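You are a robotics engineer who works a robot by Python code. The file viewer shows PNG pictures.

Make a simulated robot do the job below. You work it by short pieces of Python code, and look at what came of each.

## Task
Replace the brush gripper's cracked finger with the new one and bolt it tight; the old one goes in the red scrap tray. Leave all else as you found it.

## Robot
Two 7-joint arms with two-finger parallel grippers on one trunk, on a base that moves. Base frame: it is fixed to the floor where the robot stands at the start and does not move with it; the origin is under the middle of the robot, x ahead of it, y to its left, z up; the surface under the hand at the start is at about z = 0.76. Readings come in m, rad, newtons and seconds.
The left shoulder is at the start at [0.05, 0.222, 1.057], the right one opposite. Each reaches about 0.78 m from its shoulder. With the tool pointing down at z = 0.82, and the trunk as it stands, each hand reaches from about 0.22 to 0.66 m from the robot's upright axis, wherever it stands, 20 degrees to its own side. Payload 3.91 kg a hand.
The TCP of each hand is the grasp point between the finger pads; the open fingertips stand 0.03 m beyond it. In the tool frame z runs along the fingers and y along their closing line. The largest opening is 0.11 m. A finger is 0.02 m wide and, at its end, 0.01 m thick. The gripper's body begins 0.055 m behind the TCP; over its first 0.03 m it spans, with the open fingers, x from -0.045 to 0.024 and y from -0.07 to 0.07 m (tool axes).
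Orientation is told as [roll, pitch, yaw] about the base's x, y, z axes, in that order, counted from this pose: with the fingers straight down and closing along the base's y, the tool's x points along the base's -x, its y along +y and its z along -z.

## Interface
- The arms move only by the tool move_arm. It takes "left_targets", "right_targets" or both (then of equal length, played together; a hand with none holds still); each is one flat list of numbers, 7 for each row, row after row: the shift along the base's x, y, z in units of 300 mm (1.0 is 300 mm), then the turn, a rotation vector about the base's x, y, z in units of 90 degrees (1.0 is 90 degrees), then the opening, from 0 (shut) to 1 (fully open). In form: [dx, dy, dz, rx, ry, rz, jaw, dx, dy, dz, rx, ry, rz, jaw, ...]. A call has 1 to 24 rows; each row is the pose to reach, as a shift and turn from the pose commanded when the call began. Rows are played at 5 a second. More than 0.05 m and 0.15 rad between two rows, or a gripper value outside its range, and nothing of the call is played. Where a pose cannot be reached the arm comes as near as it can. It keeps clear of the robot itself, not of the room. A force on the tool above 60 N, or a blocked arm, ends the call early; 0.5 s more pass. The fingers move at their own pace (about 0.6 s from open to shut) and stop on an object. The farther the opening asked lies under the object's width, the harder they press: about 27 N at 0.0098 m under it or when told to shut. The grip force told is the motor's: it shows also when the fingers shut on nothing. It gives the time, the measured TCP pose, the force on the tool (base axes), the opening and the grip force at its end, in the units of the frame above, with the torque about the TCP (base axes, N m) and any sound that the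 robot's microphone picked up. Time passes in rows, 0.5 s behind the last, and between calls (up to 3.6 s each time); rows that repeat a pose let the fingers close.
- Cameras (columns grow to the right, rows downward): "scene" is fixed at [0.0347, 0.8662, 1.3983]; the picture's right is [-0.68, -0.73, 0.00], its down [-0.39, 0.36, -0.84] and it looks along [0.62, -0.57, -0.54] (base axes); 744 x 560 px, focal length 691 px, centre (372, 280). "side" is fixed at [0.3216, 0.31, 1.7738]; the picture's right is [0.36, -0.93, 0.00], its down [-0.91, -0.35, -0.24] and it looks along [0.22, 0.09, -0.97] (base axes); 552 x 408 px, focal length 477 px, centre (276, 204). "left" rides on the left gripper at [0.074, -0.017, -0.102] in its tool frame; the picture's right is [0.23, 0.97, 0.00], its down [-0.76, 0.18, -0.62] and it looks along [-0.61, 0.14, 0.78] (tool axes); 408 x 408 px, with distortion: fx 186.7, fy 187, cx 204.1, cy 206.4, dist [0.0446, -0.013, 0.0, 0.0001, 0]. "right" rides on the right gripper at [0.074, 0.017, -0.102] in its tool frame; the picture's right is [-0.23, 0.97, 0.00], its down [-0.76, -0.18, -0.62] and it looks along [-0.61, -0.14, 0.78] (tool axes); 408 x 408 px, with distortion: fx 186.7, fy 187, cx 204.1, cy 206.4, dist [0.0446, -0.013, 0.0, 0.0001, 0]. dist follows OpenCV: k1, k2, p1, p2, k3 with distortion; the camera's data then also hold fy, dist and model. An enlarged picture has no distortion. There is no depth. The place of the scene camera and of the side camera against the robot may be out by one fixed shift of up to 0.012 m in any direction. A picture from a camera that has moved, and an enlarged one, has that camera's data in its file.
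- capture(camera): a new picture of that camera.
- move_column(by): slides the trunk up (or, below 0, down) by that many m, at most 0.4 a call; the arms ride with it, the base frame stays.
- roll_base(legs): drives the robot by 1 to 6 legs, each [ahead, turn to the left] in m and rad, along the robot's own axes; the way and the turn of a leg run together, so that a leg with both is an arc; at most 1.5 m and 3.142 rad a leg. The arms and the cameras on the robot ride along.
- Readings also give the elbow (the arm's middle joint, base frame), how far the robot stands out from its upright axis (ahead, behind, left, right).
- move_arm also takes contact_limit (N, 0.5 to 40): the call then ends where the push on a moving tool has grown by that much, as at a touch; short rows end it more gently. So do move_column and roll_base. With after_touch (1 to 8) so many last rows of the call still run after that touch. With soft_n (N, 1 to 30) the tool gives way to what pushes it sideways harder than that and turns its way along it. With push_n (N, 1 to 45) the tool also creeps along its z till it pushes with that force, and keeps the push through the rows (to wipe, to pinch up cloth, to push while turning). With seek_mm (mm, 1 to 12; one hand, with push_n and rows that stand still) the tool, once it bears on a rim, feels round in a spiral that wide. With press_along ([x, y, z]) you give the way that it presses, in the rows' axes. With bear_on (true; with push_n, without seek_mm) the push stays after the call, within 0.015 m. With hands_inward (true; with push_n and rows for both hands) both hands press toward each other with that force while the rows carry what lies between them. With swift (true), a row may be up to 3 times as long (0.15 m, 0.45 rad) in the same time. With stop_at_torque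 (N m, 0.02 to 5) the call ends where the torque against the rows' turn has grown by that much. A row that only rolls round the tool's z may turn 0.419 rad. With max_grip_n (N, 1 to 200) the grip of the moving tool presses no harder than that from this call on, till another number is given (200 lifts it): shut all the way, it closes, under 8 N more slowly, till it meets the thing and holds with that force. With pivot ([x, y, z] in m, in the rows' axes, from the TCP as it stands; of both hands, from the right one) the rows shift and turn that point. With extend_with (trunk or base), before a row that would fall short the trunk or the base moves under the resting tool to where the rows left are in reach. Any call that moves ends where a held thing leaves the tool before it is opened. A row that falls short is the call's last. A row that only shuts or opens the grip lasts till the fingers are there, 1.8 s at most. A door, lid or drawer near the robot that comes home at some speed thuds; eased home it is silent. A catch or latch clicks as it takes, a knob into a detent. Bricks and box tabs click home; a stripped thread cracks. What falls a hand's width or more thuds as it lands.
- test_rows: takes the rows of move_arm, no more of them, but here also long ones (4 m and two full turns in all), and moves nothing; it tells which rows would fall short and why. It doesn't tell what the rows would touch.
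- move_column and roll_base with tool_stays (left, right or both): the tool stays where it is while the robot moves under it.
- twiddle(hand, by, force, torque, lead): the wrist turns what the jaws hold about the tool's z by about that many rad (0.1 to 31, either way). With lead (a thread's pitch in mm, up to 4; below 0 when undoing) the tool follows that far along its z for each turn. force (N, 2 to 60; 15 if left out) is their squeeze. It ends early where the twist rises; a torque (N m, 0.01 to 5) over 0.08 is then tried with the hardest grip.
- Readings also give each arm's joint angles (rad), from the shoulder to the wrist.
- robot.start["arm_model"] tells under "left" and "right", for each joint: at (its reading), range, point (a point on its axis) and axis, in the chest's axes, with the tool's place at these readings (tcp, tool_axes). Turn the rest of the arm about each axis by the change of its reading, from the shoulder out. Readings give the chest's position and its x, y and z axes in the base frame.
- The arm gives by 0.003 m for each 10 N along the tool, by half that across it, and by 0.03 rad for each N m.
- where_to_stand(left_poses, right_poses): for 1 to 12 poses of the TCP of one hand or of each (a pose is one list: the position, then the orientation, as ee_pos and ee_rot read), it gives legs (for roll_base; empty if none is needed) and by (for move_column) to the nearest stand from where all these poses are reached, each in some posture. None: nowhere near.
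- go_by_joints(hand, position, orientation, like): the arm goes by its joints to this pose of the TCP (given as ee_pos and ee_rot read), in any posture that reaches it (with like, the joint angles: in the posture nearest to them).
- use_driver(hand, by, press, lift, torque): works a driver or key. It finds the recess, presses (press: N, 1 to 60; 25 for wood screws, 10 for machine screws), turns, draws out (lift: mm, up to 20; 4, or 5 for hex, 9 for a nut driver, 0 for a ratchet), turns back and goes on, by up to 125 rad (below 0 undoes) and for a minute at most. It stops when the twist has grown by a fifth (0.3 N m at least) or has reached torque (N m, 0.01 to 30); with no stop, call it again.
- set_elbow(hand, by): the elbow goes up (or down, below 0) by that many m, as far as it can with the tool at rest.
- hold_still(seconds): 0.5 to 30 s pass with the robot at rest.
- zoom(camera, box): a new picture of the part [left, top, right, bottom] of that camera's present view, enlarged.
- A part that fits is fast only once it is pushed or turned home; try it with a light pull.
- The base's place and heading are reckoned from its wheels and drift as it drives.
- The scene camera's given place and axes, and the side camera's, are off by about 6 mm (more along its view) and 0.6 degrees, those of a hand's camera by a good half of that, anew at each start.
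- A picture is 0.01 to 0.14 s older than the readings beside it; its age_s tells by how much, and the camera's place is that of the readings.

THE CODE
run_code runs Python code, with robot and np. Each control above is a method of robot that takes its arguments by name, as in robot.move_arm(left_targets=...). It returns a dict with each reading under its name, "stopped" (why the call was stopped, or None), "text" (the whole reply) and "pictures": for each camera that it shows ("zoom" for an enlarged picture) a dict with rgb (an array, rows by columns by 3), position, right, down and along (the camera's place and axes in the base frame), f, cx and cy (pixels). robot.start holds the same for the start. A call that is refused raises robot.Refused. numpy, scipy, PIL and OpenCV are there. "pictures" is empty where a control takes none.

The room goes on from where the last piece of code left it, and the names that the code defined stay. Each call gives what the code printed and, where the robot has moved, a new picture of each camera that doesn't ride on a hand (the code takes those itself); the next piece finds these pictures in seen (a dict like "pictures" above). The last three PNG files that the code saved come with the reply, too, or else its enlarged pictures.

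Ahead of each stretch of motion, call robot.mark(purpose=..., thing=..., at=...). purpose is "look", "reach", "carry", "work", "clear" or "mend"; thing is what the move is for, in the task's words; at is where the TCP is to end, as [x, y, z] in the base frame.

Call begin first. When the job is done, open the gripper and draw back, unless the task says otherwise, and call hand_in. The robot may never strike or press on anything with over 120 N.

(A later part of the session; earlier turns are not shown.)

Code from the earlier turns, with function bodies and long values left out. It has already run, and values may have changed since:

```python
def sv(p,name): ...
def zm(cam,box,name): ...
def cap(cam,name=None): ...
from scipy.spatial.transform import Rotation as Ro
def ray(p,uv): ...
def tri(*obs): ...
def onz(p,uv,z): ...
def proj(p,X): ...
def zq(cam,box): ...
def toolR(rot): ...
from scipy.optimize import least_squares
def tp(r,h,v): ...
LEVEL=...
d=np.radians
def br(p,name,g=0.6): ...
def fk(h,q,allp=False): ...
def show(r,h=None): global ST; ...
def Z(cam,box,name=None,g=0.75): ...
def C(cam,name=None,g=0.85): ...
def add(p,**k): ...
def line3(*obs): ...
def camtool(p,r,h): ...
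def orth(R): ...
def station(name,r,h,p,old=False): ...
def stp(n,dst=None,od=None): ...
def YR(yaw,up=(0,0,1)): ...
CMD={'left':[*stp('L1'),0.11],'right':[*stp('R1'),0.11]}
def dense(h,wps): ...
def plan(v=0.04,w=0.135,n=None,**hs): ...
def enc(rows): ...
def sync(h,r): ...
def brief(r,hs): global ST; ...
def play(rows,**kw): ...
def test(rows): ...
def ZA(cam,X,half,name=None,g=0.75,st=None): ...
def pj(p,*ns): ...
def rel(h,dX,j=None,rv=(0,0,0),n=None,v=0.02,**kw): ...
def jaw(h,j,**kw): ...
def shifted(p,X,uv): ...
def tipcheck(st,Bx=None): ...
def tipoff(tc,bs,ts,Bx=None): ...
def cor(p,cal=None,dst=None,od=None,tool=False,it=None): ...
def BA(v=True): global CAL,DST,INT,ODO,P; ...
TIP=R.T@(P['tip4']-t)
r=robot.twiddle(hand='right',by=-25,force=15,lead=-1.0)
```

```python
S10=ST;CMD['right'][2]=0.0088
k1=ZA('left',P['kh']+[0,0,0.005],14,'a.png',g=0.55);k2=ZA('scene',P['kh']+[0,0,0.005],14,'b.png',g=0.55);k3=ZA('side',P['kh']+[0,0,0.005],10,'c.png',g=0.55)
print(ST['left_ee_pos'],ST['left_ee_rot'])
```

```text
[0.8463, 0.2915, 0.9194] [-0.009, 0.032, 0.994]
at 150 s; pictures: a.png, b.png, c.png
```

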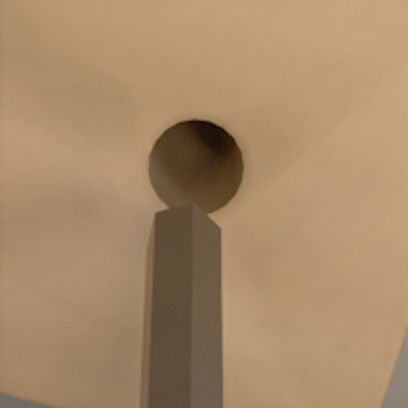

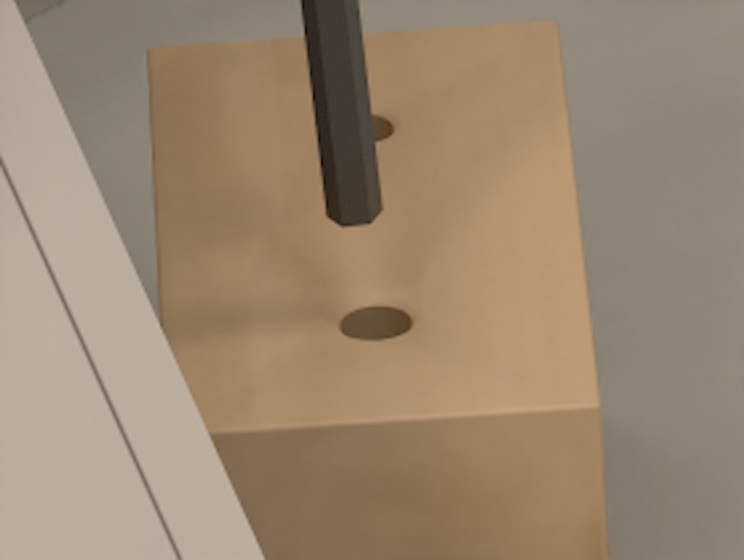

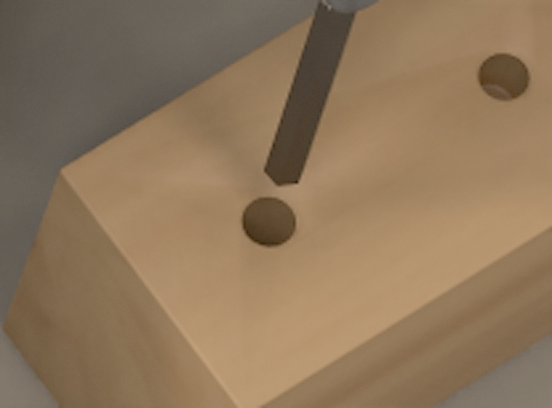

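```python
o=tipoff((k1,k2,k3),[(196.5,167),(376,323),(269,222)],[(184,234),(354.5,213),(284,170)],P['kh'])
t,R,_=CMD['left'];Rm=toolR(ST['left_ee_rot']);dR=YR(57)@Rm.T
dX=(np.array([0,0,0.003])-o)-(YR(57)@TIP-Rm@TIP)
robot.mark(purpose='carry',thing='hex key',at=[0.8445,0.288,0.864])
r=play(plan(n=3,left=[(t+dX,dR@R,None)]))
k1=ZA('left',P['kh']+[0,0,0.002],14,'a.png',g=0.55);k2=ZA('scene',P['kh']+[0,0,0.005],14,'b.png',g=0.55);k3=ZA('side',P['kh']+[0,0,0.005],10,'c.png',g=0.55)
```

```text
tip-bolt [0.0012 0.0008 0.0128] [0.0002, 0.0002, 0.0001]
left pos [0.8447, 0.2886, 0.9105] cmd [0.8424 0.2879 0.9103] rot [-0.001, -0.004, 0.996] F [-0.9, -0.2, 0.4] T [0.01, 0.01, 0.04] grip 0.0045 27.3 
   q [1.491, 0.473, -1.436, 0.92, -1.689, 1.604, -1.463] elbow [0.6079, 0.4533, 1.0942]
t 150.6 chest [0.212, 0.2028, 1.1121] ["left joints allow a turn about the tool's z of: [1.396, -4.538]", 'stops so far: 1']
at 151 s; pictures: scene, side, a.png, b.png, c.png
```

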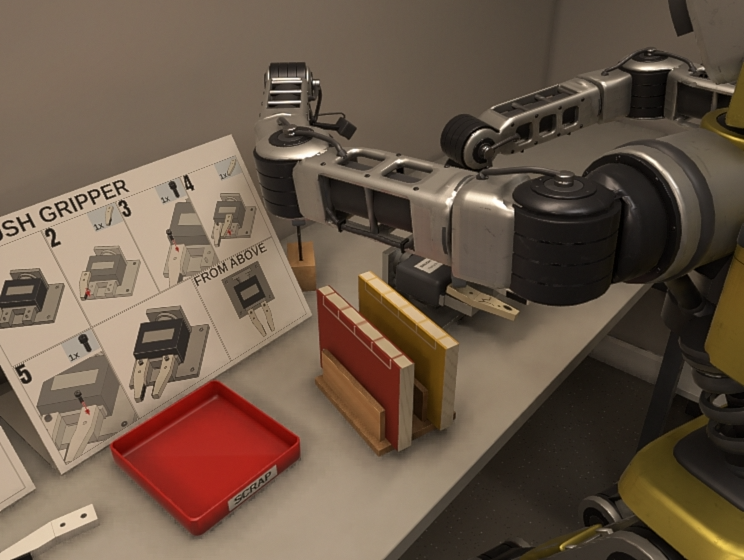

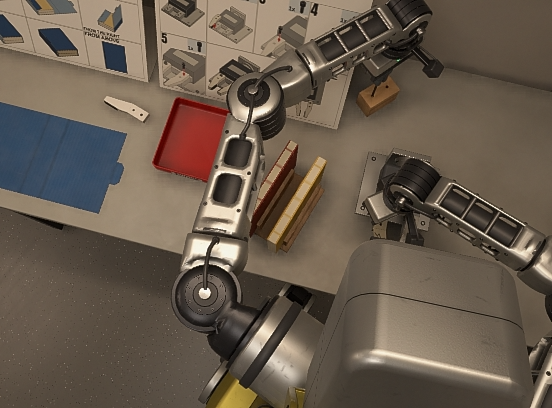

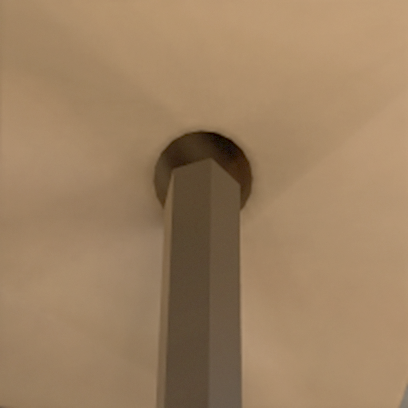

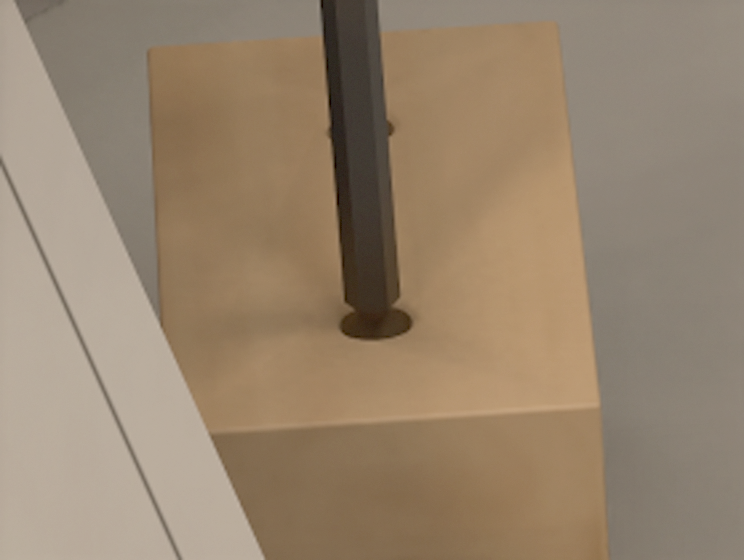

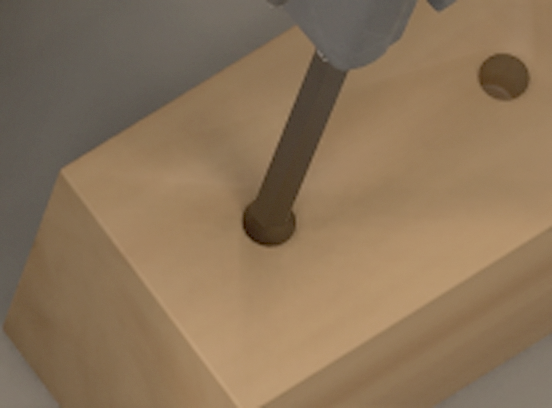

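```python
KMOUTH=[CMD['left'][0].copy(),CMD['left'][1].copy()]
r=rel('left',(0.0002,0.0002,-0.046),contact_limit=4)
if not r['stopped']:
    KCMD2=[CMD['left'][0].copy(),CMD['left'][1].copy()]
    r=jaw('left',0.022)
    ux=np.array([np.cos(d(7)),np.sin(d(7)),0]);uy=np.array([-ux[1],ux[0],0]);uz=np.array([0,0,1.])
    hole=uz*np.cos(d(8))-ux*np.sin(d(8))
    t,R,_=CMD['right'];dR=Ro.from_rotvec(-uy*d(4)).as_matrix();hd=np.array([0,0,0.03])
    robot.mark(purpose='carry',thing="cracked finger's bolt",at=[0.589,0.183,0.89])
    a=plan(n=6,right=[(t+R@hd+hole*0.006-dR@R@hd,dR@R,0)],left=[(CMD['left'][0]+[0,0,0.05],None,0.03)]);a['right'][:,6]=0
    r=play(a)
p=ZA('right',tp(ST,'right',(0,0,0.035)),30,'b.png',g=0.55)
p=ZA('scene',P['b8'],16,'c.png',g=0.55)
p=ZA('scene',P['kh']+[0,0,0.02],40,'a.png',g=0.55)
```

```text
left pos [0.844, 0.2883, 0.8635] cmd [0.8426 0.2881 0.8643] rot [0.0, -0.002, 0.996] F [-0.4, -0.7, -0.1] T [0.0, -0.02, 0.03] grip 0.0045 27.1 
   q [1.414, 0.461, -1.454, 0.897, -1.712, 1.52, -1.473] elbow [0.6037, 0.4536, 1.0696]
t 152.9 chest [0.2121, 0.2029, 1.1121] ["left joints allow a turn about the tool's z of: [1.396, -4.538]", 'stops so far: 1']
left pos [0.8427, 0.2881, 0.8648] cmd [0.8426 0.2881 0.8643] rot [0.0, -0.002, 0.996] F [-0.6, 0.1, 0.2] T [0.01, -0.01, -0.03] grip 0.0214 0.1 
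   q [1.415, 0.461, -1.454, 0.897, -1.71, 1.522, -1.473] elbow [0.6037, 0.4536, 1.0696]
t 153.2 chest [0.2121, 0.2029, 1.1121] ["left joints allow a turn about the tool's z of: [1.396, -4.538]", 'stops so far: 1']
right pos [0.5927, 0.1845, 0.8726] cmd [0.5912 0.1838 0.8736] rot [-0.047, -0.054, 0.795] F [-0.7, -0.3, -0.3] T [0.01, 0.03, -0.03] grip 0.0088 17.5 
   q [1.552, 0.044, -1.709, 1.639, -1.67, 1.414, -2.569] elbow [0.4972, -0.0886, 1.1031]
left pos [0.844, 0.2868, 0.915] cmd [0.8426 0.2881 0.9143] rot [0.006, -0.004, 0.994] F [0.3, -0.6, 0.8] T [0.0, 0.04, 0.0] grip 0.0298 0.1 
   q [1.501, 0.461, -1.436, 0.899, -1.686, 1.62, -1.473] elbow [0.6084, 0.4491, 1.0941]
t 154.8 chest [0.212, 0.2028, 1.1121] ["left joints allow a turn about the tool's z of: [1.396, -4.538]", "right joints allow a turn about the tool's z of: [5.76, -0.349]", 'stops so far: 1']
at 155 s; pictures: scene, side, b.png, c.png, a.png
```

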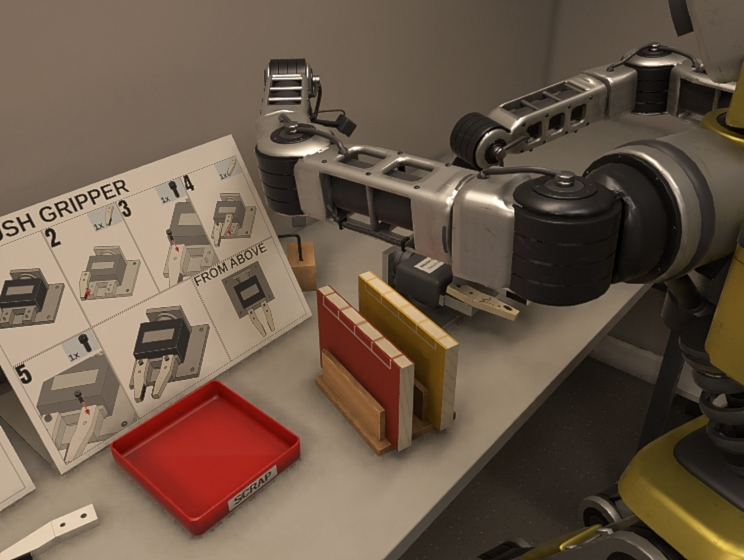

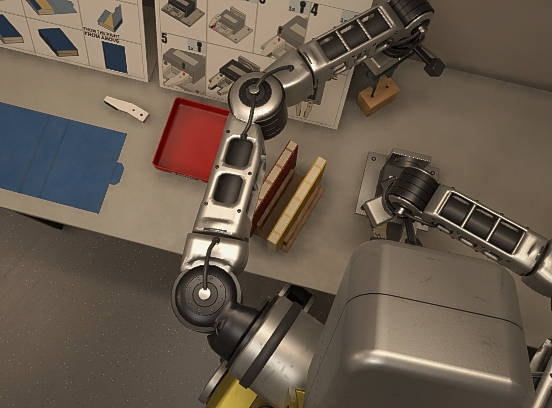

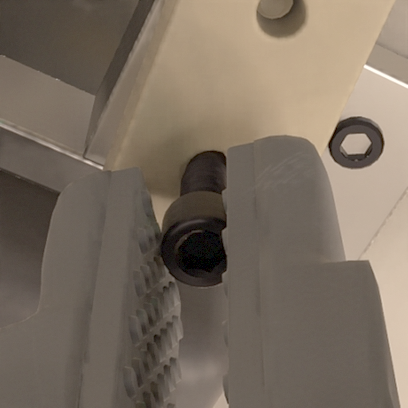

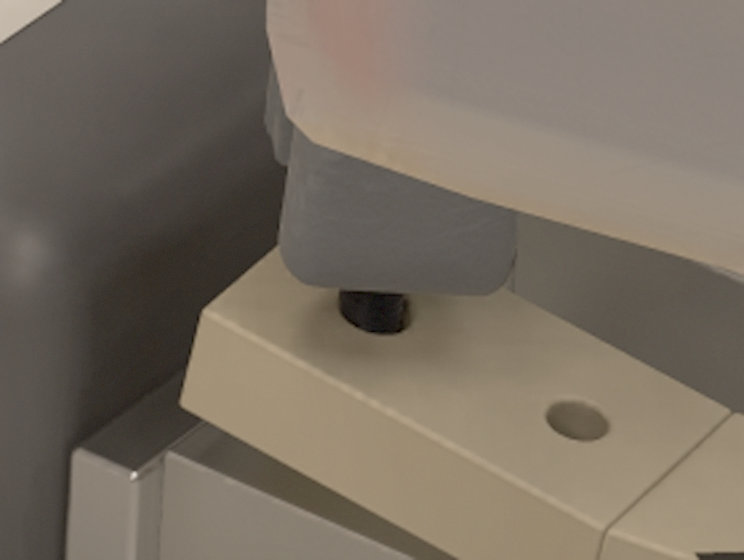

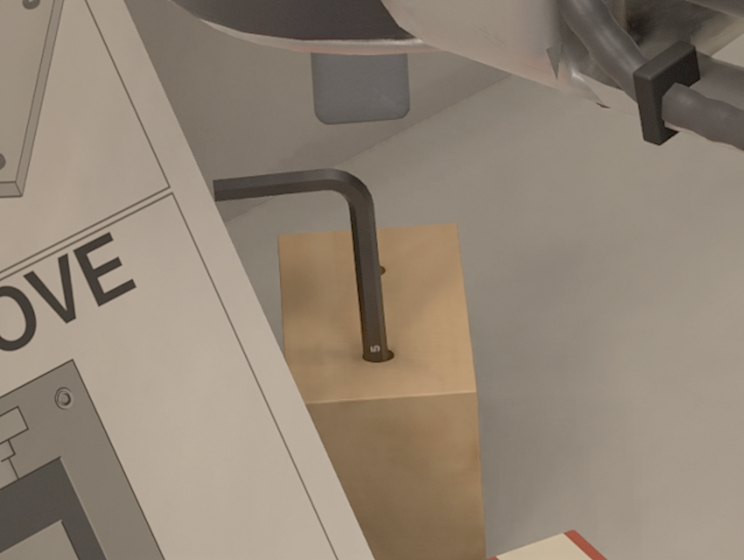

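```python
OG=P['dow']+np.array([-0.0016,-0.0007,0.0014])+hole*0.0205
t,R,_=CMD['right']
ar=plan(n=12,right=[(t+hole*0.012,None,0),(t+hole*0.03+[0,-0.012,0],None,0),((0.583,0.07,0.93),YR(35),0),(np.array((0.58,-0.01,0.95))-hole*0.012,YR(30),0)])['right']
ar[:,:3]+=hole*0.012
ar=np.vstack([np.r_[hole*0.003,0,0,0,0],np.r_[hole*0.007,0,0,0,0],np.r_[hole*0.012,0,0,0,0],ar,ar[-1:],ar[-1:],ar[-1:]]);ar[:,6]=0
al=plan(n=12,left=[((0.78,0.255,0.935),YR(45),0.034),((0.62,0.19,0.925),YR(12,hole),0.04),(OG+hole*0.035,YR(7,hole),0.04)])['left']
al=np.vstack([np.tile(np.r_[0,0,0,0,0,0,0.03],(6,1)),al])
print(np.linalg.norm((CMD['left'][0]+al[:,:3]-CMD['right'][0]-ar[:,:3])[:,:2],axis=1))
a={'left':al,'right':ar};test(a)
robot.mark(purpose='reach',thing='cracked finger',at=OG.tolist())
r=play(a)
l11=ZA('left',P['dow'],60,'a.png',st='L11');pj(l11,'dow')
r11=ZA('right',P['dow'],40,'b.png',st='R11');pj(r11,'dow','dow2','bolt2')
c11=ZA('scene',P['dow'],36,'c.png');pj(c11,'dow')
```

```text
[0.2726 0.2731 0.2738 0.2749 0.2791 0.2879 0.2864 0.2741 0.2562 0.24   0.2287 0.2214 0.2172 0.2117 0.2037 0.1946 0.1913 0.1905]
{'left': 18, 'right': 18} every row is in reach
left pos [0.567, 0.1799, 0.8835] cmd [0.5655 0.18   0.8832] rot [0.003, -0.141, 0.118] F [0.1, -0.8, 0.0] T [-0.03, -0.02, 0.0] grip 0.0392 0.1 
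   q [1.41, 0.482, -1.557, 2.107, -1.852, 1.649, -1.166] elbow [0.6069, 0.4601, 1.068]
right pos [0.5812, -0.0091, 0.9485] cmd [ 0.58 -0.01  0.95] rot [0.004, 0.001, 0.525] F [1.0, -0.4, -0.3] T [0.0, -0.01, -0.02] grip 0.0088 16.9 
   q [1.662, 0.642, -1.59, 1.89, -1.487, 1.583, -2.663] elbow [0.4061, -0.2428, 1.135]
t 158.9 chest [0.2121, 0.2029, 1.1121] ["left joints allow a turn about the tool's z of: [1.92, -4.189]", "right joints allow a turn about the tool's z of: [5.934, -0.349]", 'stops so far: 1']
left {'dow': [204.0, 202.0]}
right {'dow': [206.0, 204.0], 'dow2': [-3.0, 168.0], 'bolt2': [-34.0, 253.0]}
scene {'dow': [372.0, 280.0]}
at 159 s; pictures: scene, side, a.png, b.png, c.png
```

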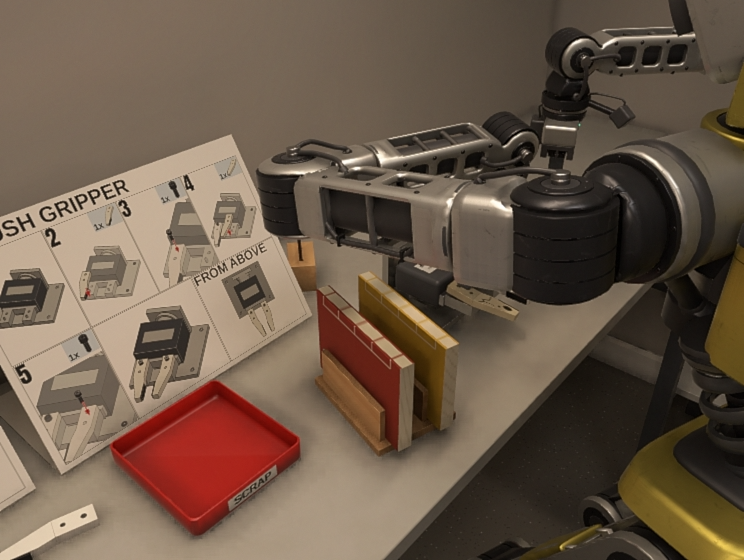

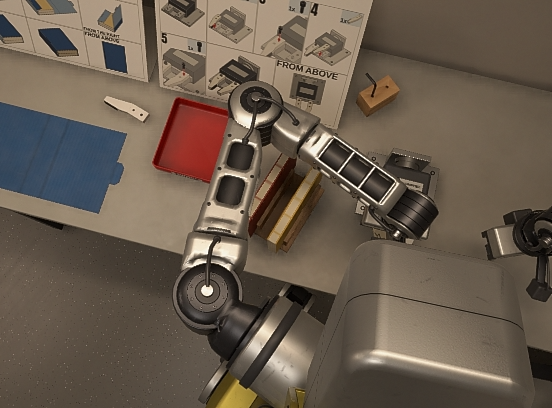

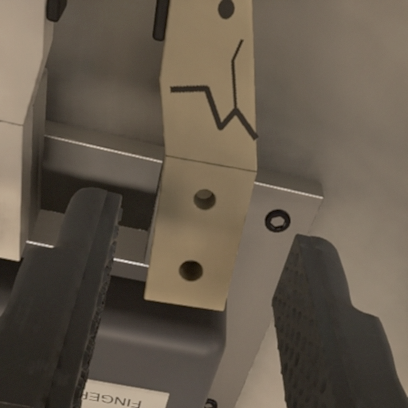

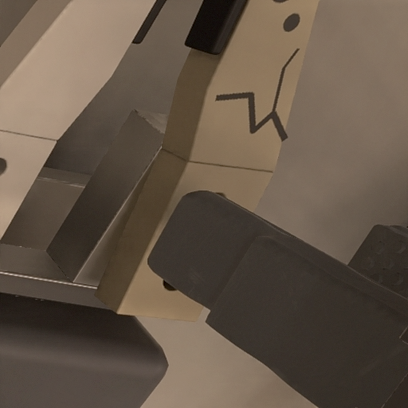

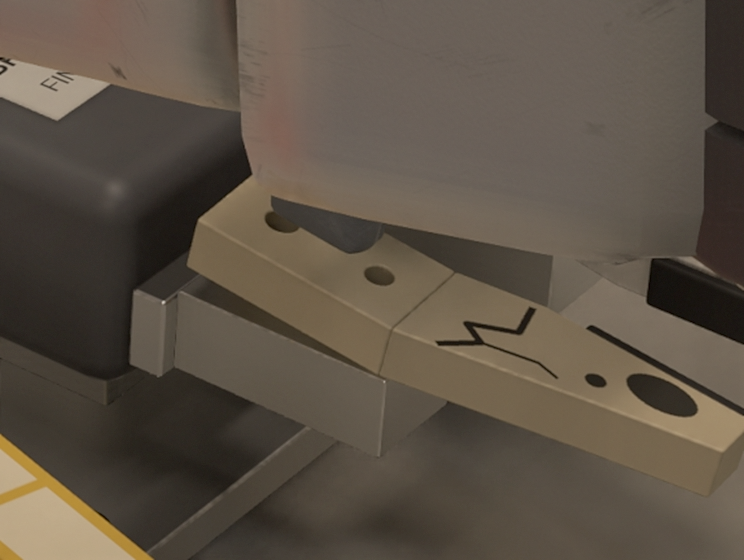

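```python
t,R=stp('L11')
F={n:tri((cor(l11),a_),(cor(c11),b_)) for n,(a_,b_) in dict(d=((204.5,199),(379,275.5)),b=((190.5,270.5),(282,222)),k1=((255.5,171.5),(393,328)),k2=((164.5,156),(454,272)),c1=((224,311),(200,219))).items()}
for n,(X,e) in F.items():print(n,X,R.T@(X-t),e)
dt=R.T@(F['d'][0]-t)
if abs(dt[1])<0.003 and abs(dt[2]-0.0555)<0.003:
    r=rel('left',R@(dt-[0,0,0.0205]),v=0.015,contact_limit=5)
    if not r['stopped']:
        r=jaw('left',0)
        robot.mark(purpose='carry',thing='cracked finger',at=[0.63,0.62,0.80])
        a=np.array([[0,0,z,0,0,0,0] for z in(0.002,0.005,0.010,0.018,0.03,0.04)])
        r=play({'left':a},contact_limit=8)
l12=ZA('left',P['dow'],90,'a.png',st='L12')
r12=ZA('right',P['dow']+[0.01,0,-0.012],34,'b.png',st='R11')
c12=ZA('scene',P['dow']+[0.01,0,-0.008],24,'c.png')
```

```text
d [0.5732 0.1812 0.8283] [0.0009 0.0006 0.0553] [0.0003, 0.0003]
b [0.5947 0.1849 0.8318] [-0.0211  0.0017  0.0549] [0.0002, 0.0002]
k1 [0.5615 0.1909 0.8267] [0.0115 0.0116 0.0554] [0.0002, 0.0002]
k2 [0.566  0.1678 0.8265] [ 0.0098 -0.012   0.0558] [0.0002, 0.0002]
c1 [0.6035 0.1986 0.8344] [-0.0317  0.0144  0.0538] [0.0002, 0.0002]
left pos [0.5705, 0.1827, 0.8473] cmd [0.5694 0.1812 0.8486] rot [0.003, -0.139, 0.118] F [0.7, -0.3, -0.5] T [0.0, 0.0, 0.01] grip 0.0392 0.1 
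   q [1.349, 0.49, -1.616, 2.072, -1.941, 1.588, -1.19] elbow [0.6024, 0.4614, 1.0513]
t 160.6 chest [0.2121, 0.2029, 1.1121] ["left joints allow a turn about the tool's z of: [1.92, -4.363]", 'stops so far: 1']
left pos [0.5703, 0.1808, 0.8468] cmd [0.5694 0.1812 0.8486] rot [0.0, -0.139, 0.114] F [-1.2, -1.6, -0.3] T [-0.04, 0.05, 0.01] grip 0.023 26.7 
   q [1.349, 0.489, -1.616, 2.072, -1.941, 1.588, -1.19] elbow [0.6024, 0.4614, 1.0513]
t 161.1 chest [0.212, 0.2027, 1.1121] ["left joints allow a turn about the tool's z of: [1.92, -4.363]", 'stops so far: 1']
left pos [0.5712, 0.1823, 0.8873] cmd [0.5694 0.1812 0.8886] rot [0.005, -0.138, 0.116] F [0.5, -0.4, -0.4] T [-0.03, 0.03, -0.01] grip 0.023 27.7 
   q [1.419, 0.492, -1.546, 2.1, -1.838, 1.653, -1.185] elbow [0.6033, 0.4632, 1.0712]
t 163.3 chest [0.2121, 0.2029, 1.1121] ["left joints allow a turn about the tool's z of: [1.745, -4.189]", 'stops so far: 1']
at 163 s; pictures: scene, side, a.png, b.png, c.png
```

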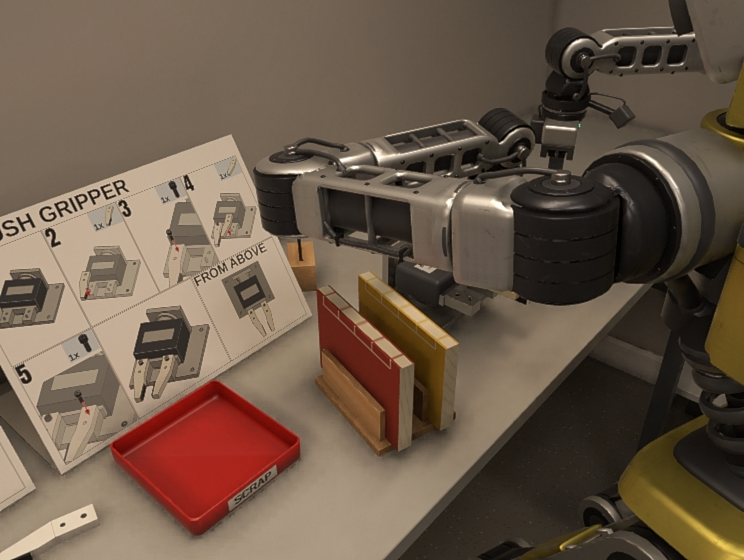

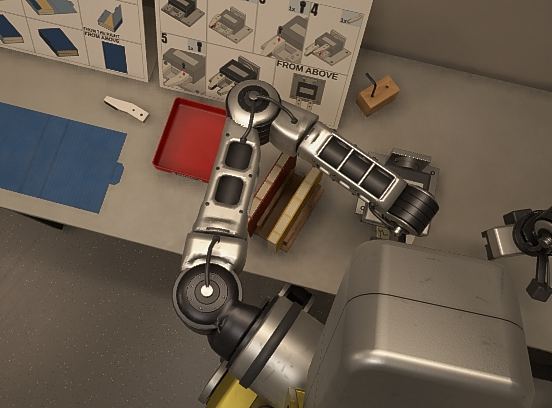

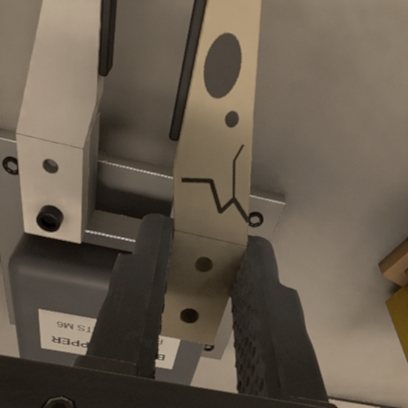

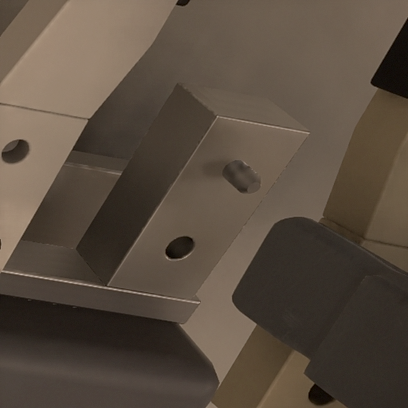

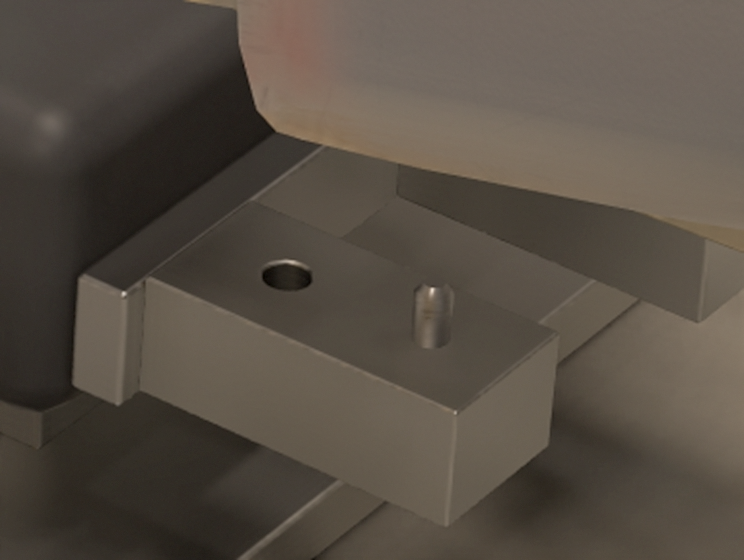

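```python
a=plan(v=0.042,left=[((0.575,0.21,0.95),YR(10),0),((0.59,0.29,0.975),YR(18),0),((0.615,0.52,0.975),YR(40),0),((0.63,0.612,0.90),YR(52),0),((0.632,0.626,0.806),YR(55),0)]);test(a)
r=play(a)
if not r['stopped']:
    r=rel('left',(0,0,-0.013),n=6,contact_limit=2.5)
p=C('left','a.png')
c13=ZA('scene',P['dow']+[0.01,0,-0.008],24,'b.png')
s13=ZA('side',P['dow']+[0.01,-0.02,-0.008],24,'c.png')
```

```text
{'left': 17} every row is in reach
left pos [0.6336, 0.6276, 0.8065] cmd [0.632 0.626 0.806] rot [-0.004, 0.003, 0.955] F [0.6, -1.0, 0.0] T [0.01, 0.01, 0.0] grip 0.0229 26.9 
   q [1.206, 1.662, -1.623, 1.752, -1.611, 1.152, -1.847] elbow [0.3807, 0.6965, 1.1142]
t 167.0 chest [0.2121, 0.2029, 1.1116] ["left joints allow a turn about the tool's z of: [1.047, -4.712]", 'stops so far: 1']
left pos [0.6332, 0.6274, 0.7956] cmd [0.6332 0.6274 0.7956] rot [-0.004, 0.004, 0.955] F [-0.8, -1.0, 0.9] T [0.0, 0.02, -0.03] grip 0.0229 27.0 
   q [1.187, 1.648, -1.635, 1.74, -1.616, 1.121, -1.845] elbow [0.384, 0.6961, 1.1124]
t 168.7 chest [0.2121, 0.2029, 1.1116] ["left joints allow a turn about the tool's z of: [1.047, -4.712]", 'stops so far: 1', "stopped in row 6 (left hand): the force on the tool changed by as much as was asked; the commanded pose now lies on the row's line, as far along as the tool got"]
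at 169 s; pictures: scene, side, a.png, b.png, c.png
```

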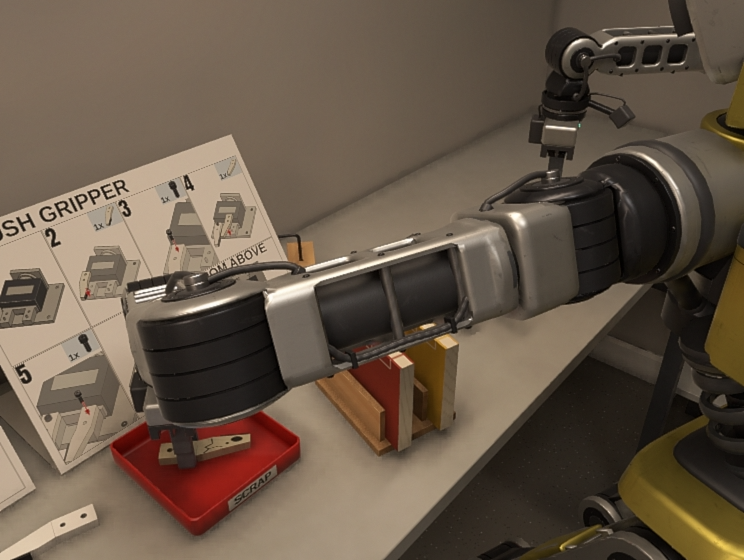

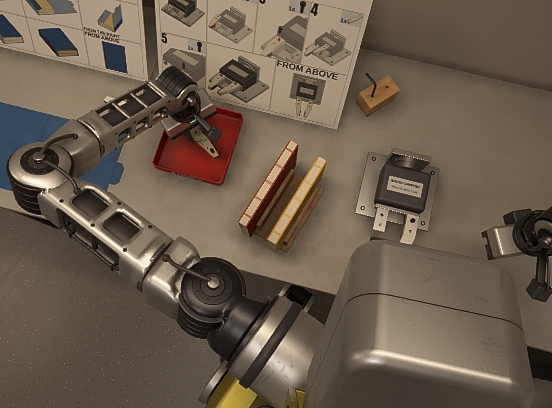

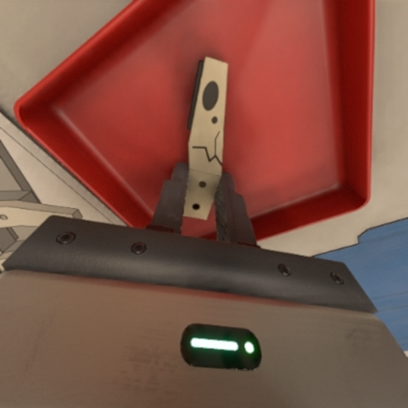

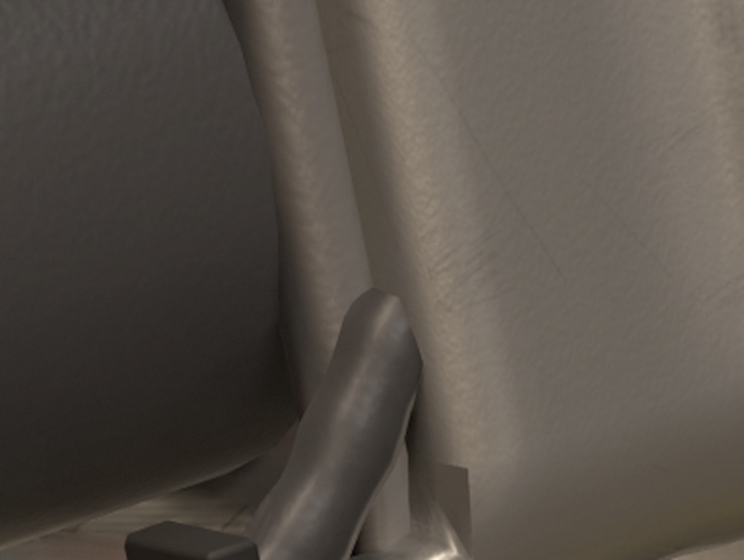

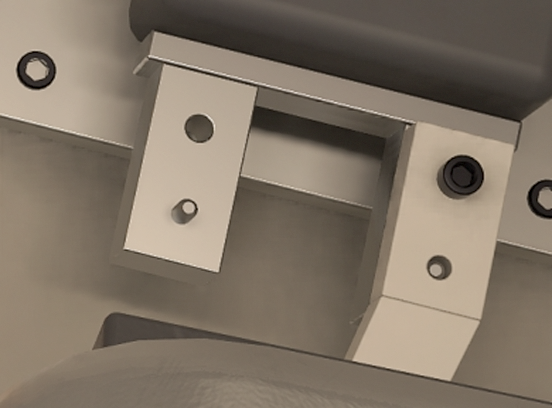

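```python
CMD['left'][0][:2]=[0.632,0.626];CMD['left'][1]=YR(55)
r13=ZA('right',P['dow']+[0.01,0,-0.012],34,st='R11')
robot.mark(purpose='clear',thing='cracked finger',at=[0.632,0.626,0.85])
r=jaw('left',0.04)
NG=P['ndow']+[0,0,0.0205]
robot.mark(purpose='reach',thing='new finger',at=NG.tolist())
a=plan(v=0.032,left=[((0.632,0.627,0.825),YR(55),0.04),((0.632,0.66,0.856),YR(60),0.04),((0.632,0.75,0.856),YR(76),0.04),(NG+[-0.001,-0.001,0.035],YR(79.4),0.04)]);test(a)
r=play(a)
l14=ZA('left',P['ndow'],55,'a.png',st='L14');pj(l14,'ndow','nbolt','nc1','nc2','nk1','nk2','ntip1','ntip2')
c14=ZA('scene',P['ndow'],45,'b.png');pj(c14,'ndow','nbolt')
cb14=ZA('scene',tp(ST,'right',(0,0,0.035)),16,'c.png',g=0.5)
```

```text
left pos [0.6332, 0.6274, 0.7956] cmd [0.632  0.626  0.7956] rot [-0.004, 0.004, 0.955] F [0.1, 0.1, -0.2] T [0.02, -0.01, -0.01] grip 0.04 0.2 
   q [1.187, 1.648, -1.635, 1.738, -1.614, 1.122, -1.845] elbow [0.384, 0.6961, 1.1124]
t 169.2 chest [0.2121, 0.2029, 1.1116] ["left joints allow a turn about the tool's z of: [1.047, -4.712]", 'stops so far: 1']
{'left': 9} every row is in reach
left pos [0.6338, 0.7789, 0.8274] cmd [0.6327 0.7774 0.8269] rot [-0.002, 0.004, 1.384] F [0.3, 0.4, 0.3] T [0.04, 0.0, 0.0] grip 0.04 0.1 
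   q [1.164, 1.677, -1.569, 1.232, -1.384, 1.206, -1.993] elbow [0.3749, 0.6985, 1.1137]
t 171.6 chest [0.2121, 0.2029, 1.1116] ["left joints allow a turn about the tool's z of: [0.873, -4.887]", 'stops so far: 1']
left {'ndow': [204.0, 202.0], 'nbolt': [226.0, 115.0], 'nc1': [188.0, 48.0], 'nc2': [292.0, 74.0], 'nk1': [151.0, 229.0], 'nk2': [241.0, 248.0], 'ntip1': [164.0, 417.0], 'ntip2': [202.0, 423.0]}
scene {'ndow': [372.0, 340.0], 'nbolt': [502.0, 284.0]}
at 172 s; pictures: scene, side, a.png, b.png, c.png
```

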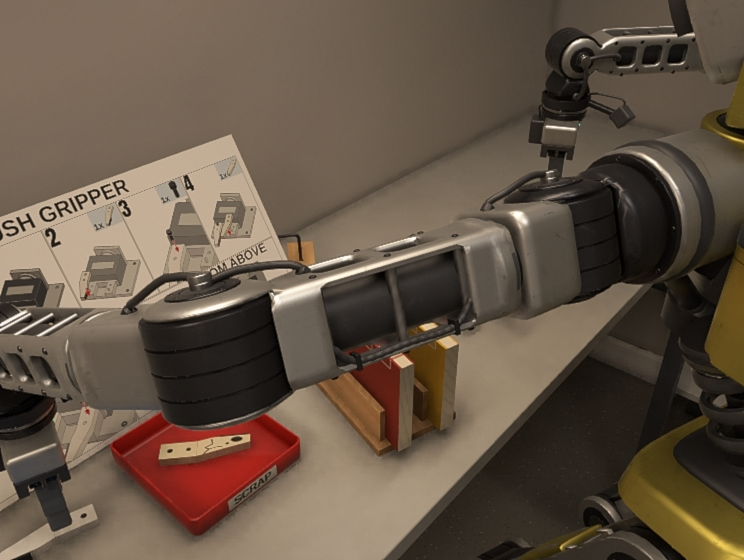

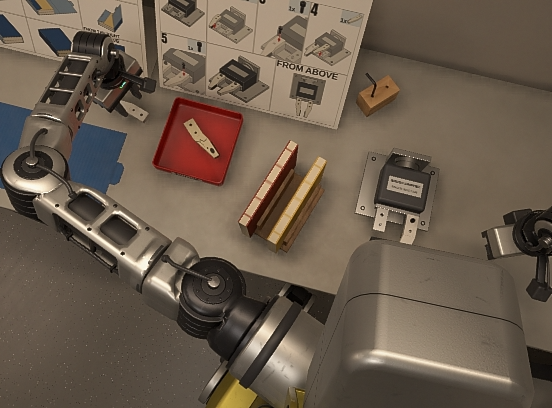

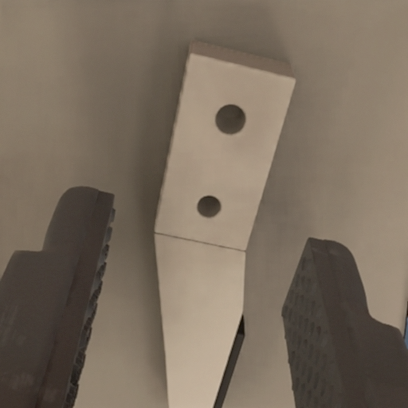

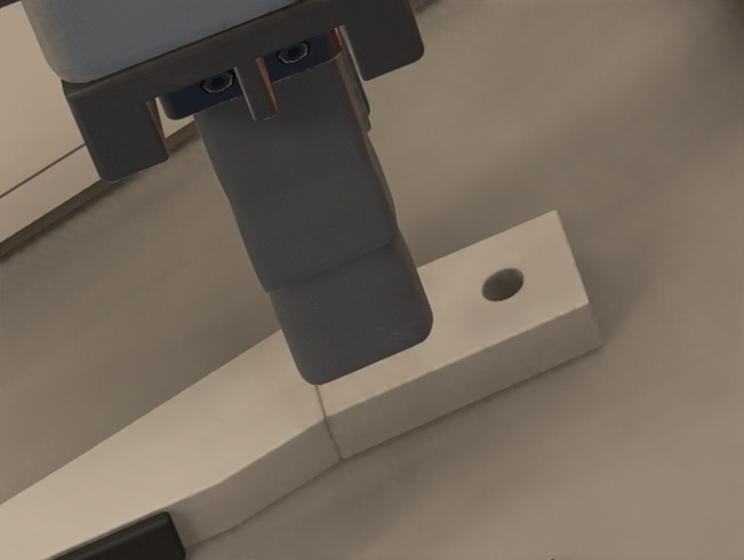

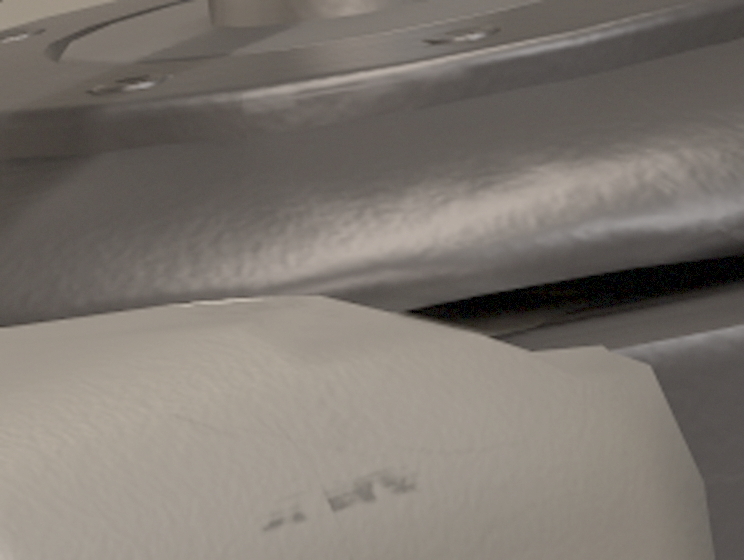

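```python
t,R=stp('L14')
F={n:R.T@(onz(cor(l14),uv,0.7717)-t) for n,uv in dict(d=(209,206.5),b=(230.5,119),c1=(191,52),c2=(297,79),k1=(154,233),k2=(246,251)).items()}
for n in F:print(n,F[n])
ang=np.degrees(np.arctan2(*(F['c1']+F['c2']-F['k1']-F['k2'])[[1,0]]));print('angle in tool',ang)
dt=F['d']
r=rel('left',R@(dt-[0,0,0.0205]),v=0.015,contact_limit=5)
if not r['stopped']:
    r=jaw('left',0)
l15=ZA('left',P['ndow']+[-0.002,-0.01,0],50,'a.png',st='L15')
```

```text
d [-0.0006  0.0015  0.0555]
b [0.0213 0.0013 0.0556]
c1 [ 0.0332 -0.0105  0.0556]
c2 [0.0332 0.0132 0.0556]
k1 [-0.0109 -0.0102  0.0555]
k2 [-0.0104  0.0136  0.0555]
angle in tool -0.5209039572908983
left pos [0.6348, 0.7779, 0.7912] cmd [0.6313 0.7783 0.7919] rot [-0.004, 0.004, 1.384] F [0.0, -0.5, -1.4] T [0.01, -0.01, 0.02] grip 0.04 0.0 
   q [1.105, 1.627, -1.632, 1.187, -1.326, 1.096, -2.016] elbow [0.388, 0.6973, 1.108]
t 173.3 chest [0.2122, 0.2029, 1.1116] ["left joints allow a turn about the tool's z of: [0.873, -4.887]", 'stops so far: 1']
left pos [0.6349, 0.7779, 0.7912] cmd [0.6313 0.7783 0.7919] rot [-0.004, 0.002, 1.384] F [1.3, -0.8, -1.0] T [0.02, -0.01, -0.01] grip 0.023 27.2 
   q [1.105, 1.627, -1.632, 1.187, -1.326, 1.096, -2.016] elbow [0.388, 0.6973, 1.108]
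t 173.9 chest [0.2121, 0.2029, 1.1116] ["left joints allow a turn about the tool's z of: [0.873, -4.887]", 'stops so far: 1']
at 174 s; pictures: scene, side, a.png
```

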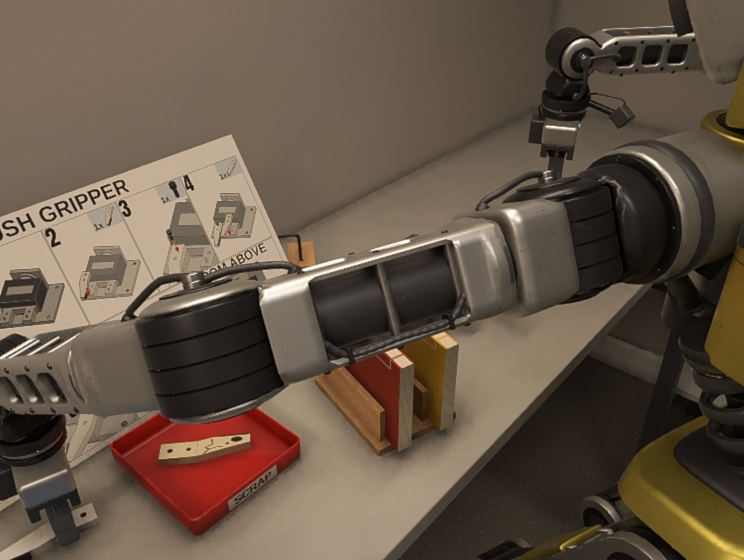

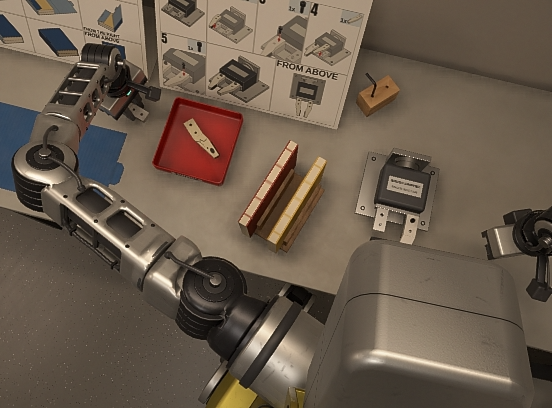

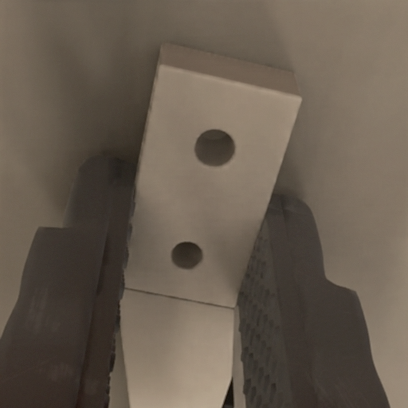

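```python
t,R=stp('L15');Rpick=R.copy()
F={n:R.T@(onz(cor(l15),uv,0.7717)-t) for n,uv in dict(d=(187,255),b=(215,148),c1=(160,64),c2=(302,98),k1=(124,287),k2=(235,308)).items()}
for n in F:print(n,F[n])
ang=np.degrees(np.arctan2(*(F['c1']+F['c2']-F['k1']-F['k2'])[[1,0]]));print('angle in tool',ang)
add(c12,th=(287.5,275),pin=(434,286),e1=(456,412),e2=(558,332),e3=(148,278))
add(r12,th=(179.5,247.5),pin=(252,182),e1=(310,132),e2=(217,116),e4=(106,285))
add(s13,th=(199.5,128.5),pin=(189.5,207.5),e1=(124,250),e2=(219,272),e3=(162,65),e4=(256,87))
LEVEL.append(['th','e1','e2','e3','e4'])
BA(False)
for n in('th','pin','e1','e2','e3','e4','bolt','dow'):print(n,P[n])
GA=np.degrees(np.arctan2(*(P['e3']+P['e4']-P['e1']-P['e2'])[[1,0]]));print('carriage',GA,np.degrees(np.arctan2(*(P['th']-P['pin'])[[1,0]])))
Rpl=Ro.from_euler('z',187-79.3,degrees=True).as_matrix()@Rpick
FD=F['d'];tgt=np.r_[P['pin'][:2],P['pin'][2]+0.008+0.012]-Rpl@FD;print(tgt)
t=CMD['left'][0]
a=plan(v=0.042,left=[(t+[0,-0.002,0.05],YR(80),0),((0.628,0.70,0.93),YR(98),0),((0.615,0.54,0.975),YR(125),0),((0.585,0.28,0.975),YR(168),0),((0.576,0.192,0.915),YR(184),0),(tgt,Rpl,0)]);test(a)
robot.mark(purpose='carry',thing='new finger',at=[float(tgt[0]),float(tgt[1]),0.847])
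r=play(a)
def look16(st):
    l=ZA('left',P['th']+[-0.006,0,0.02],50,'a.png',st=st)
    r_=ZA('right',P['dow']+[0.005,0,0],36,'b.png',st='R11')
    c=ZA('scene',P['dow']+[0.005,0,0],26,'c.png');return l,r_,c
l16,r16,c16=look16('L16');pj(l16,'th','pin','e3','e4')
```

```text
d [-0.0015  0.0002  0.0199]
b [ 0.0203 -0.      0.02  ]
c1 [ 0.032  -0.012   0.0201]
c2 [0.0321 0.0115 0.02  ]
k1 [-0.0115 -0.01    0.02  ]
k2 [-0.0112  0.0121  0.0199]
angle in tool -1.7283585186557955
th [0.5967 0.1836 0.8145]
pin [0.5749 0.1809 0.8223]
e1 [0.5618 0.1911 0.8144]
e2 [0.5648 0.168  0.8144]
e3 [0.6084 0.1972 0.8144]
e4 [0.6116 0.174  0.8143]
bolt [0.5965 0.184  0.8323]
dow [0.5746 0.1813 0.8265]
carriage 7.310516693408104 7.123346623025327
[0.5763 0.1812 0.8622]
{'left': 20} every row is in reach
left pos [0.5779, 0.1795, 0.8622] cmd [0.5763 0.1812 0.8622] rot [-0.006, 0.003, -3.027] F [0.9, 0.1, -0.1] T [-0.02, 0.01, -0.02] grip 0.0231 27.0 
   q [1.314, 0.506, -1.487, 1.991, -1.794, 1.632, 1.826] elbow [0.5987, 0.467, 1.0424]
t 178.4 chest [0.213, 0.2017, 1.1088] ["left joints allow a turn about the tool's z of: [4.712, -1.222]", 'stops so far: 1']
left {'th': [215.0, 132.0], 'pin': [191.0, 246.0], 'e3': [169.0, 50.0], 'e4': [290.0, 77.0]}
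at 178 s; pictures: scene, side, a.png, b.png, c.png
```

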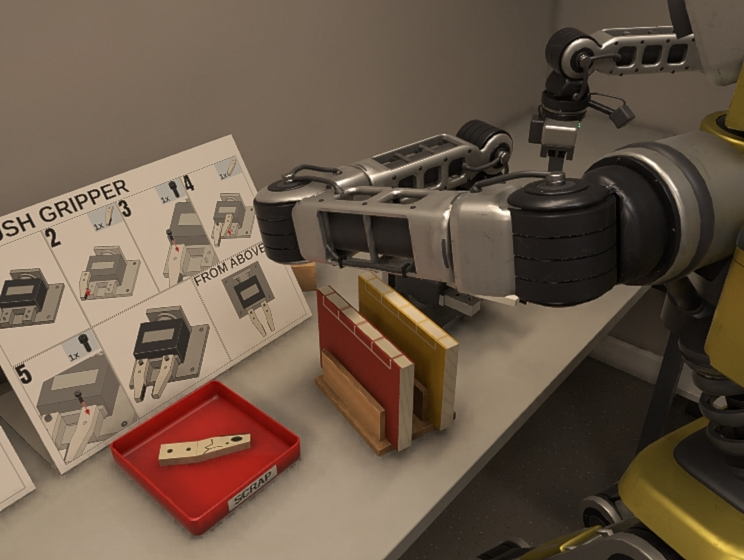

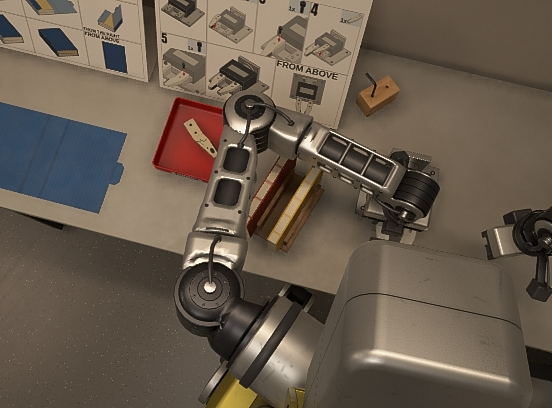

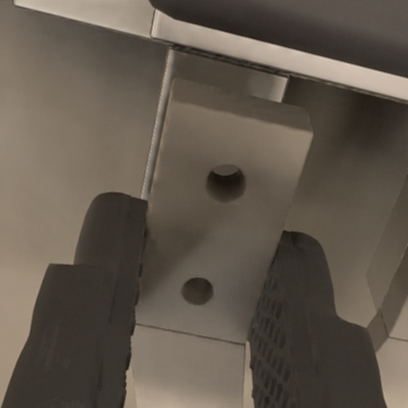

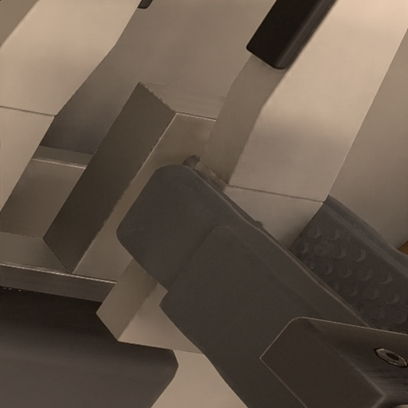

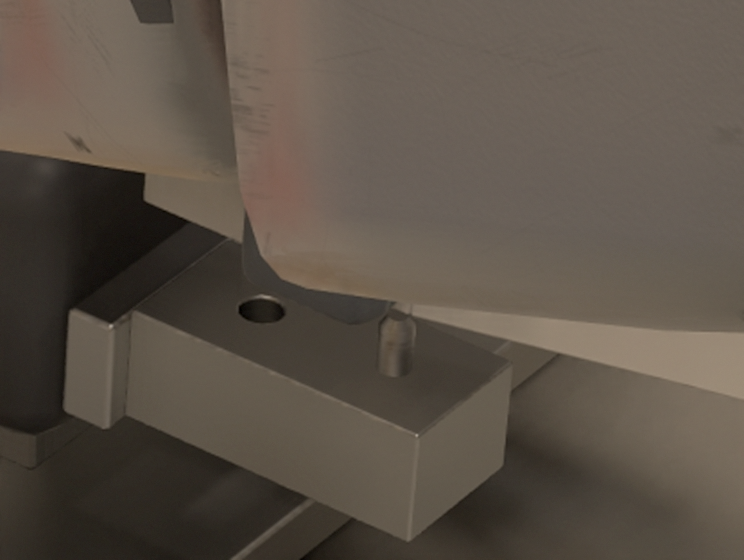

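```python
GA=7.15;ux=np.array([np.cos(d(GA)),np.sin(d(GA)),0]);uy=np.array([-ux[1],ux[0],0]);RG=np.stack([ux,uy,uz],1)
O=np.r_[P['pin'][:2],P['th'][2]]
print({n:RG.T@(P[n]-O) for n in('th','e1','e2','e3','e4')})
hw=0.0118
FM=dict(d=(0,0,.012),b=(.022,0,.012),c1=(.0338,hw,.012),c2=(.0338,-hw,.012),k1=(-.010,hw,.012),k2=(-.010,-hw,.012),c1b=(.0338,hw,0),c2b=(.0338,-hw,0),k1b=(-.01,hw,0),k2b=(-.01,-hw,0))
def shiftm(p,refs):
    q=cor(p);e=np.mean([np.array(uv)-proj(q,P[n]) for n,uv in refs.items()],0);print(p['cam'],'shift',e);q['cx']+=e[0];q['cy']+=e[1];return q
def fitF(views,z0=0.016,tilt=0.01):
    def res(x):
        Rr=RG@Ro.from_rotvec(x[3:]).as_matrix()
        return np.concatenate([proj(q,O+RG@x[:3]+Rr@np.array(FM[n]))-uv for q,ob in views for n,uv in ob.items()]+[x[3:5]/tilt])
    s=least_squares(res,[0,0,z0,0,0,0],x_scale=0.001);print('finger mm',s.x[:3]*1000,'deg',np.degrees(s.x[3:]),'res',s.fun.round(1));return s.x
x=fitF([(shiftm(l16,dict(e3=(169,48),e4=(290,77))),dict(d=(197.5,291),b=(226,183.5),c1=(170,101),c2=(314,134),k2=(246,343))),
 (shiftm(r16,dict(e2=(177,113),e4=(72,273))),dict(k2=(227,187),k1=(325,202),c2=(118,341),c2b=(96,314))),
 (shiftm(c16,dict(e3=(132,311),e1=(417,435),th=(262,308.5))),dict(c1b=(144,201)))])
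```

```text
{'th': array([ 0.022, -0.   ,  0.   ]), 'e1': array([-0.0117,  0.0118, -0.0001]), 'e2': array([-0.0116, -0.0115, -0.0001]), 'e3': array([ 0.0353,  0.012 , -0.    ]), 'e4': array([ 0.0356, -0.0114, -0.0002])}
left shift [-0.1901 -1.0688]
right shift [-0.1688  0.0485]
scene shift [-0.9699 -0.4563]
finger mm [ 2.2801 -1.4894 16.71  ] deg [ 0.2279 -0.6832  0.3336] res [ 1.1  0.8  0.5  0.6  1.1 -1.   1.1 -1.4  0.6  2.2  1.1 -1.8 -0.1 -0.9  2.   0.7  0.5 -1.  -2.9  0.9  0.4 -1.2]
at 178 s; pictures: none, as the robot has not moved
```

```python
r=rel('left',RG@np.array([-0.0021,0.0016,-0.0065]),rv=(0,0,-d(0.2)),n=3)
l17,r17,c17=look16('L17');pj(l17,'e3','e4');pj(r17,'e2','e4')
```

```text
left pos [0.576, 0.1811, 0.856] cmd [0.574  0.1825 0.8557] rot [-0.006, 0.005, -3.028] F [0.0, -0.9, -0.1] T [0.01, -0.03, -0.01] grip 0.0231 26.6 
   q [1.3, 0.511, -1.497, 2.0, -1.813, 1.621, 1.829] elbow [0.5995, 0.4677, 1.0399]
t 179.4 chest [0.213, 0.2017, 1.1088] ["left joints allow a turn about the tool's z of: [4.887, -1.222]", 'stops so far: 1']
left {'e3': [167.0, 43.0], 'e4': [293.0, 71.0]}
right {'e2': [177.0, 112.0], 'e4': [73.0, 273.0]}
at 179 s; pictures: scene, side, a.png, b.png, c.png
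```

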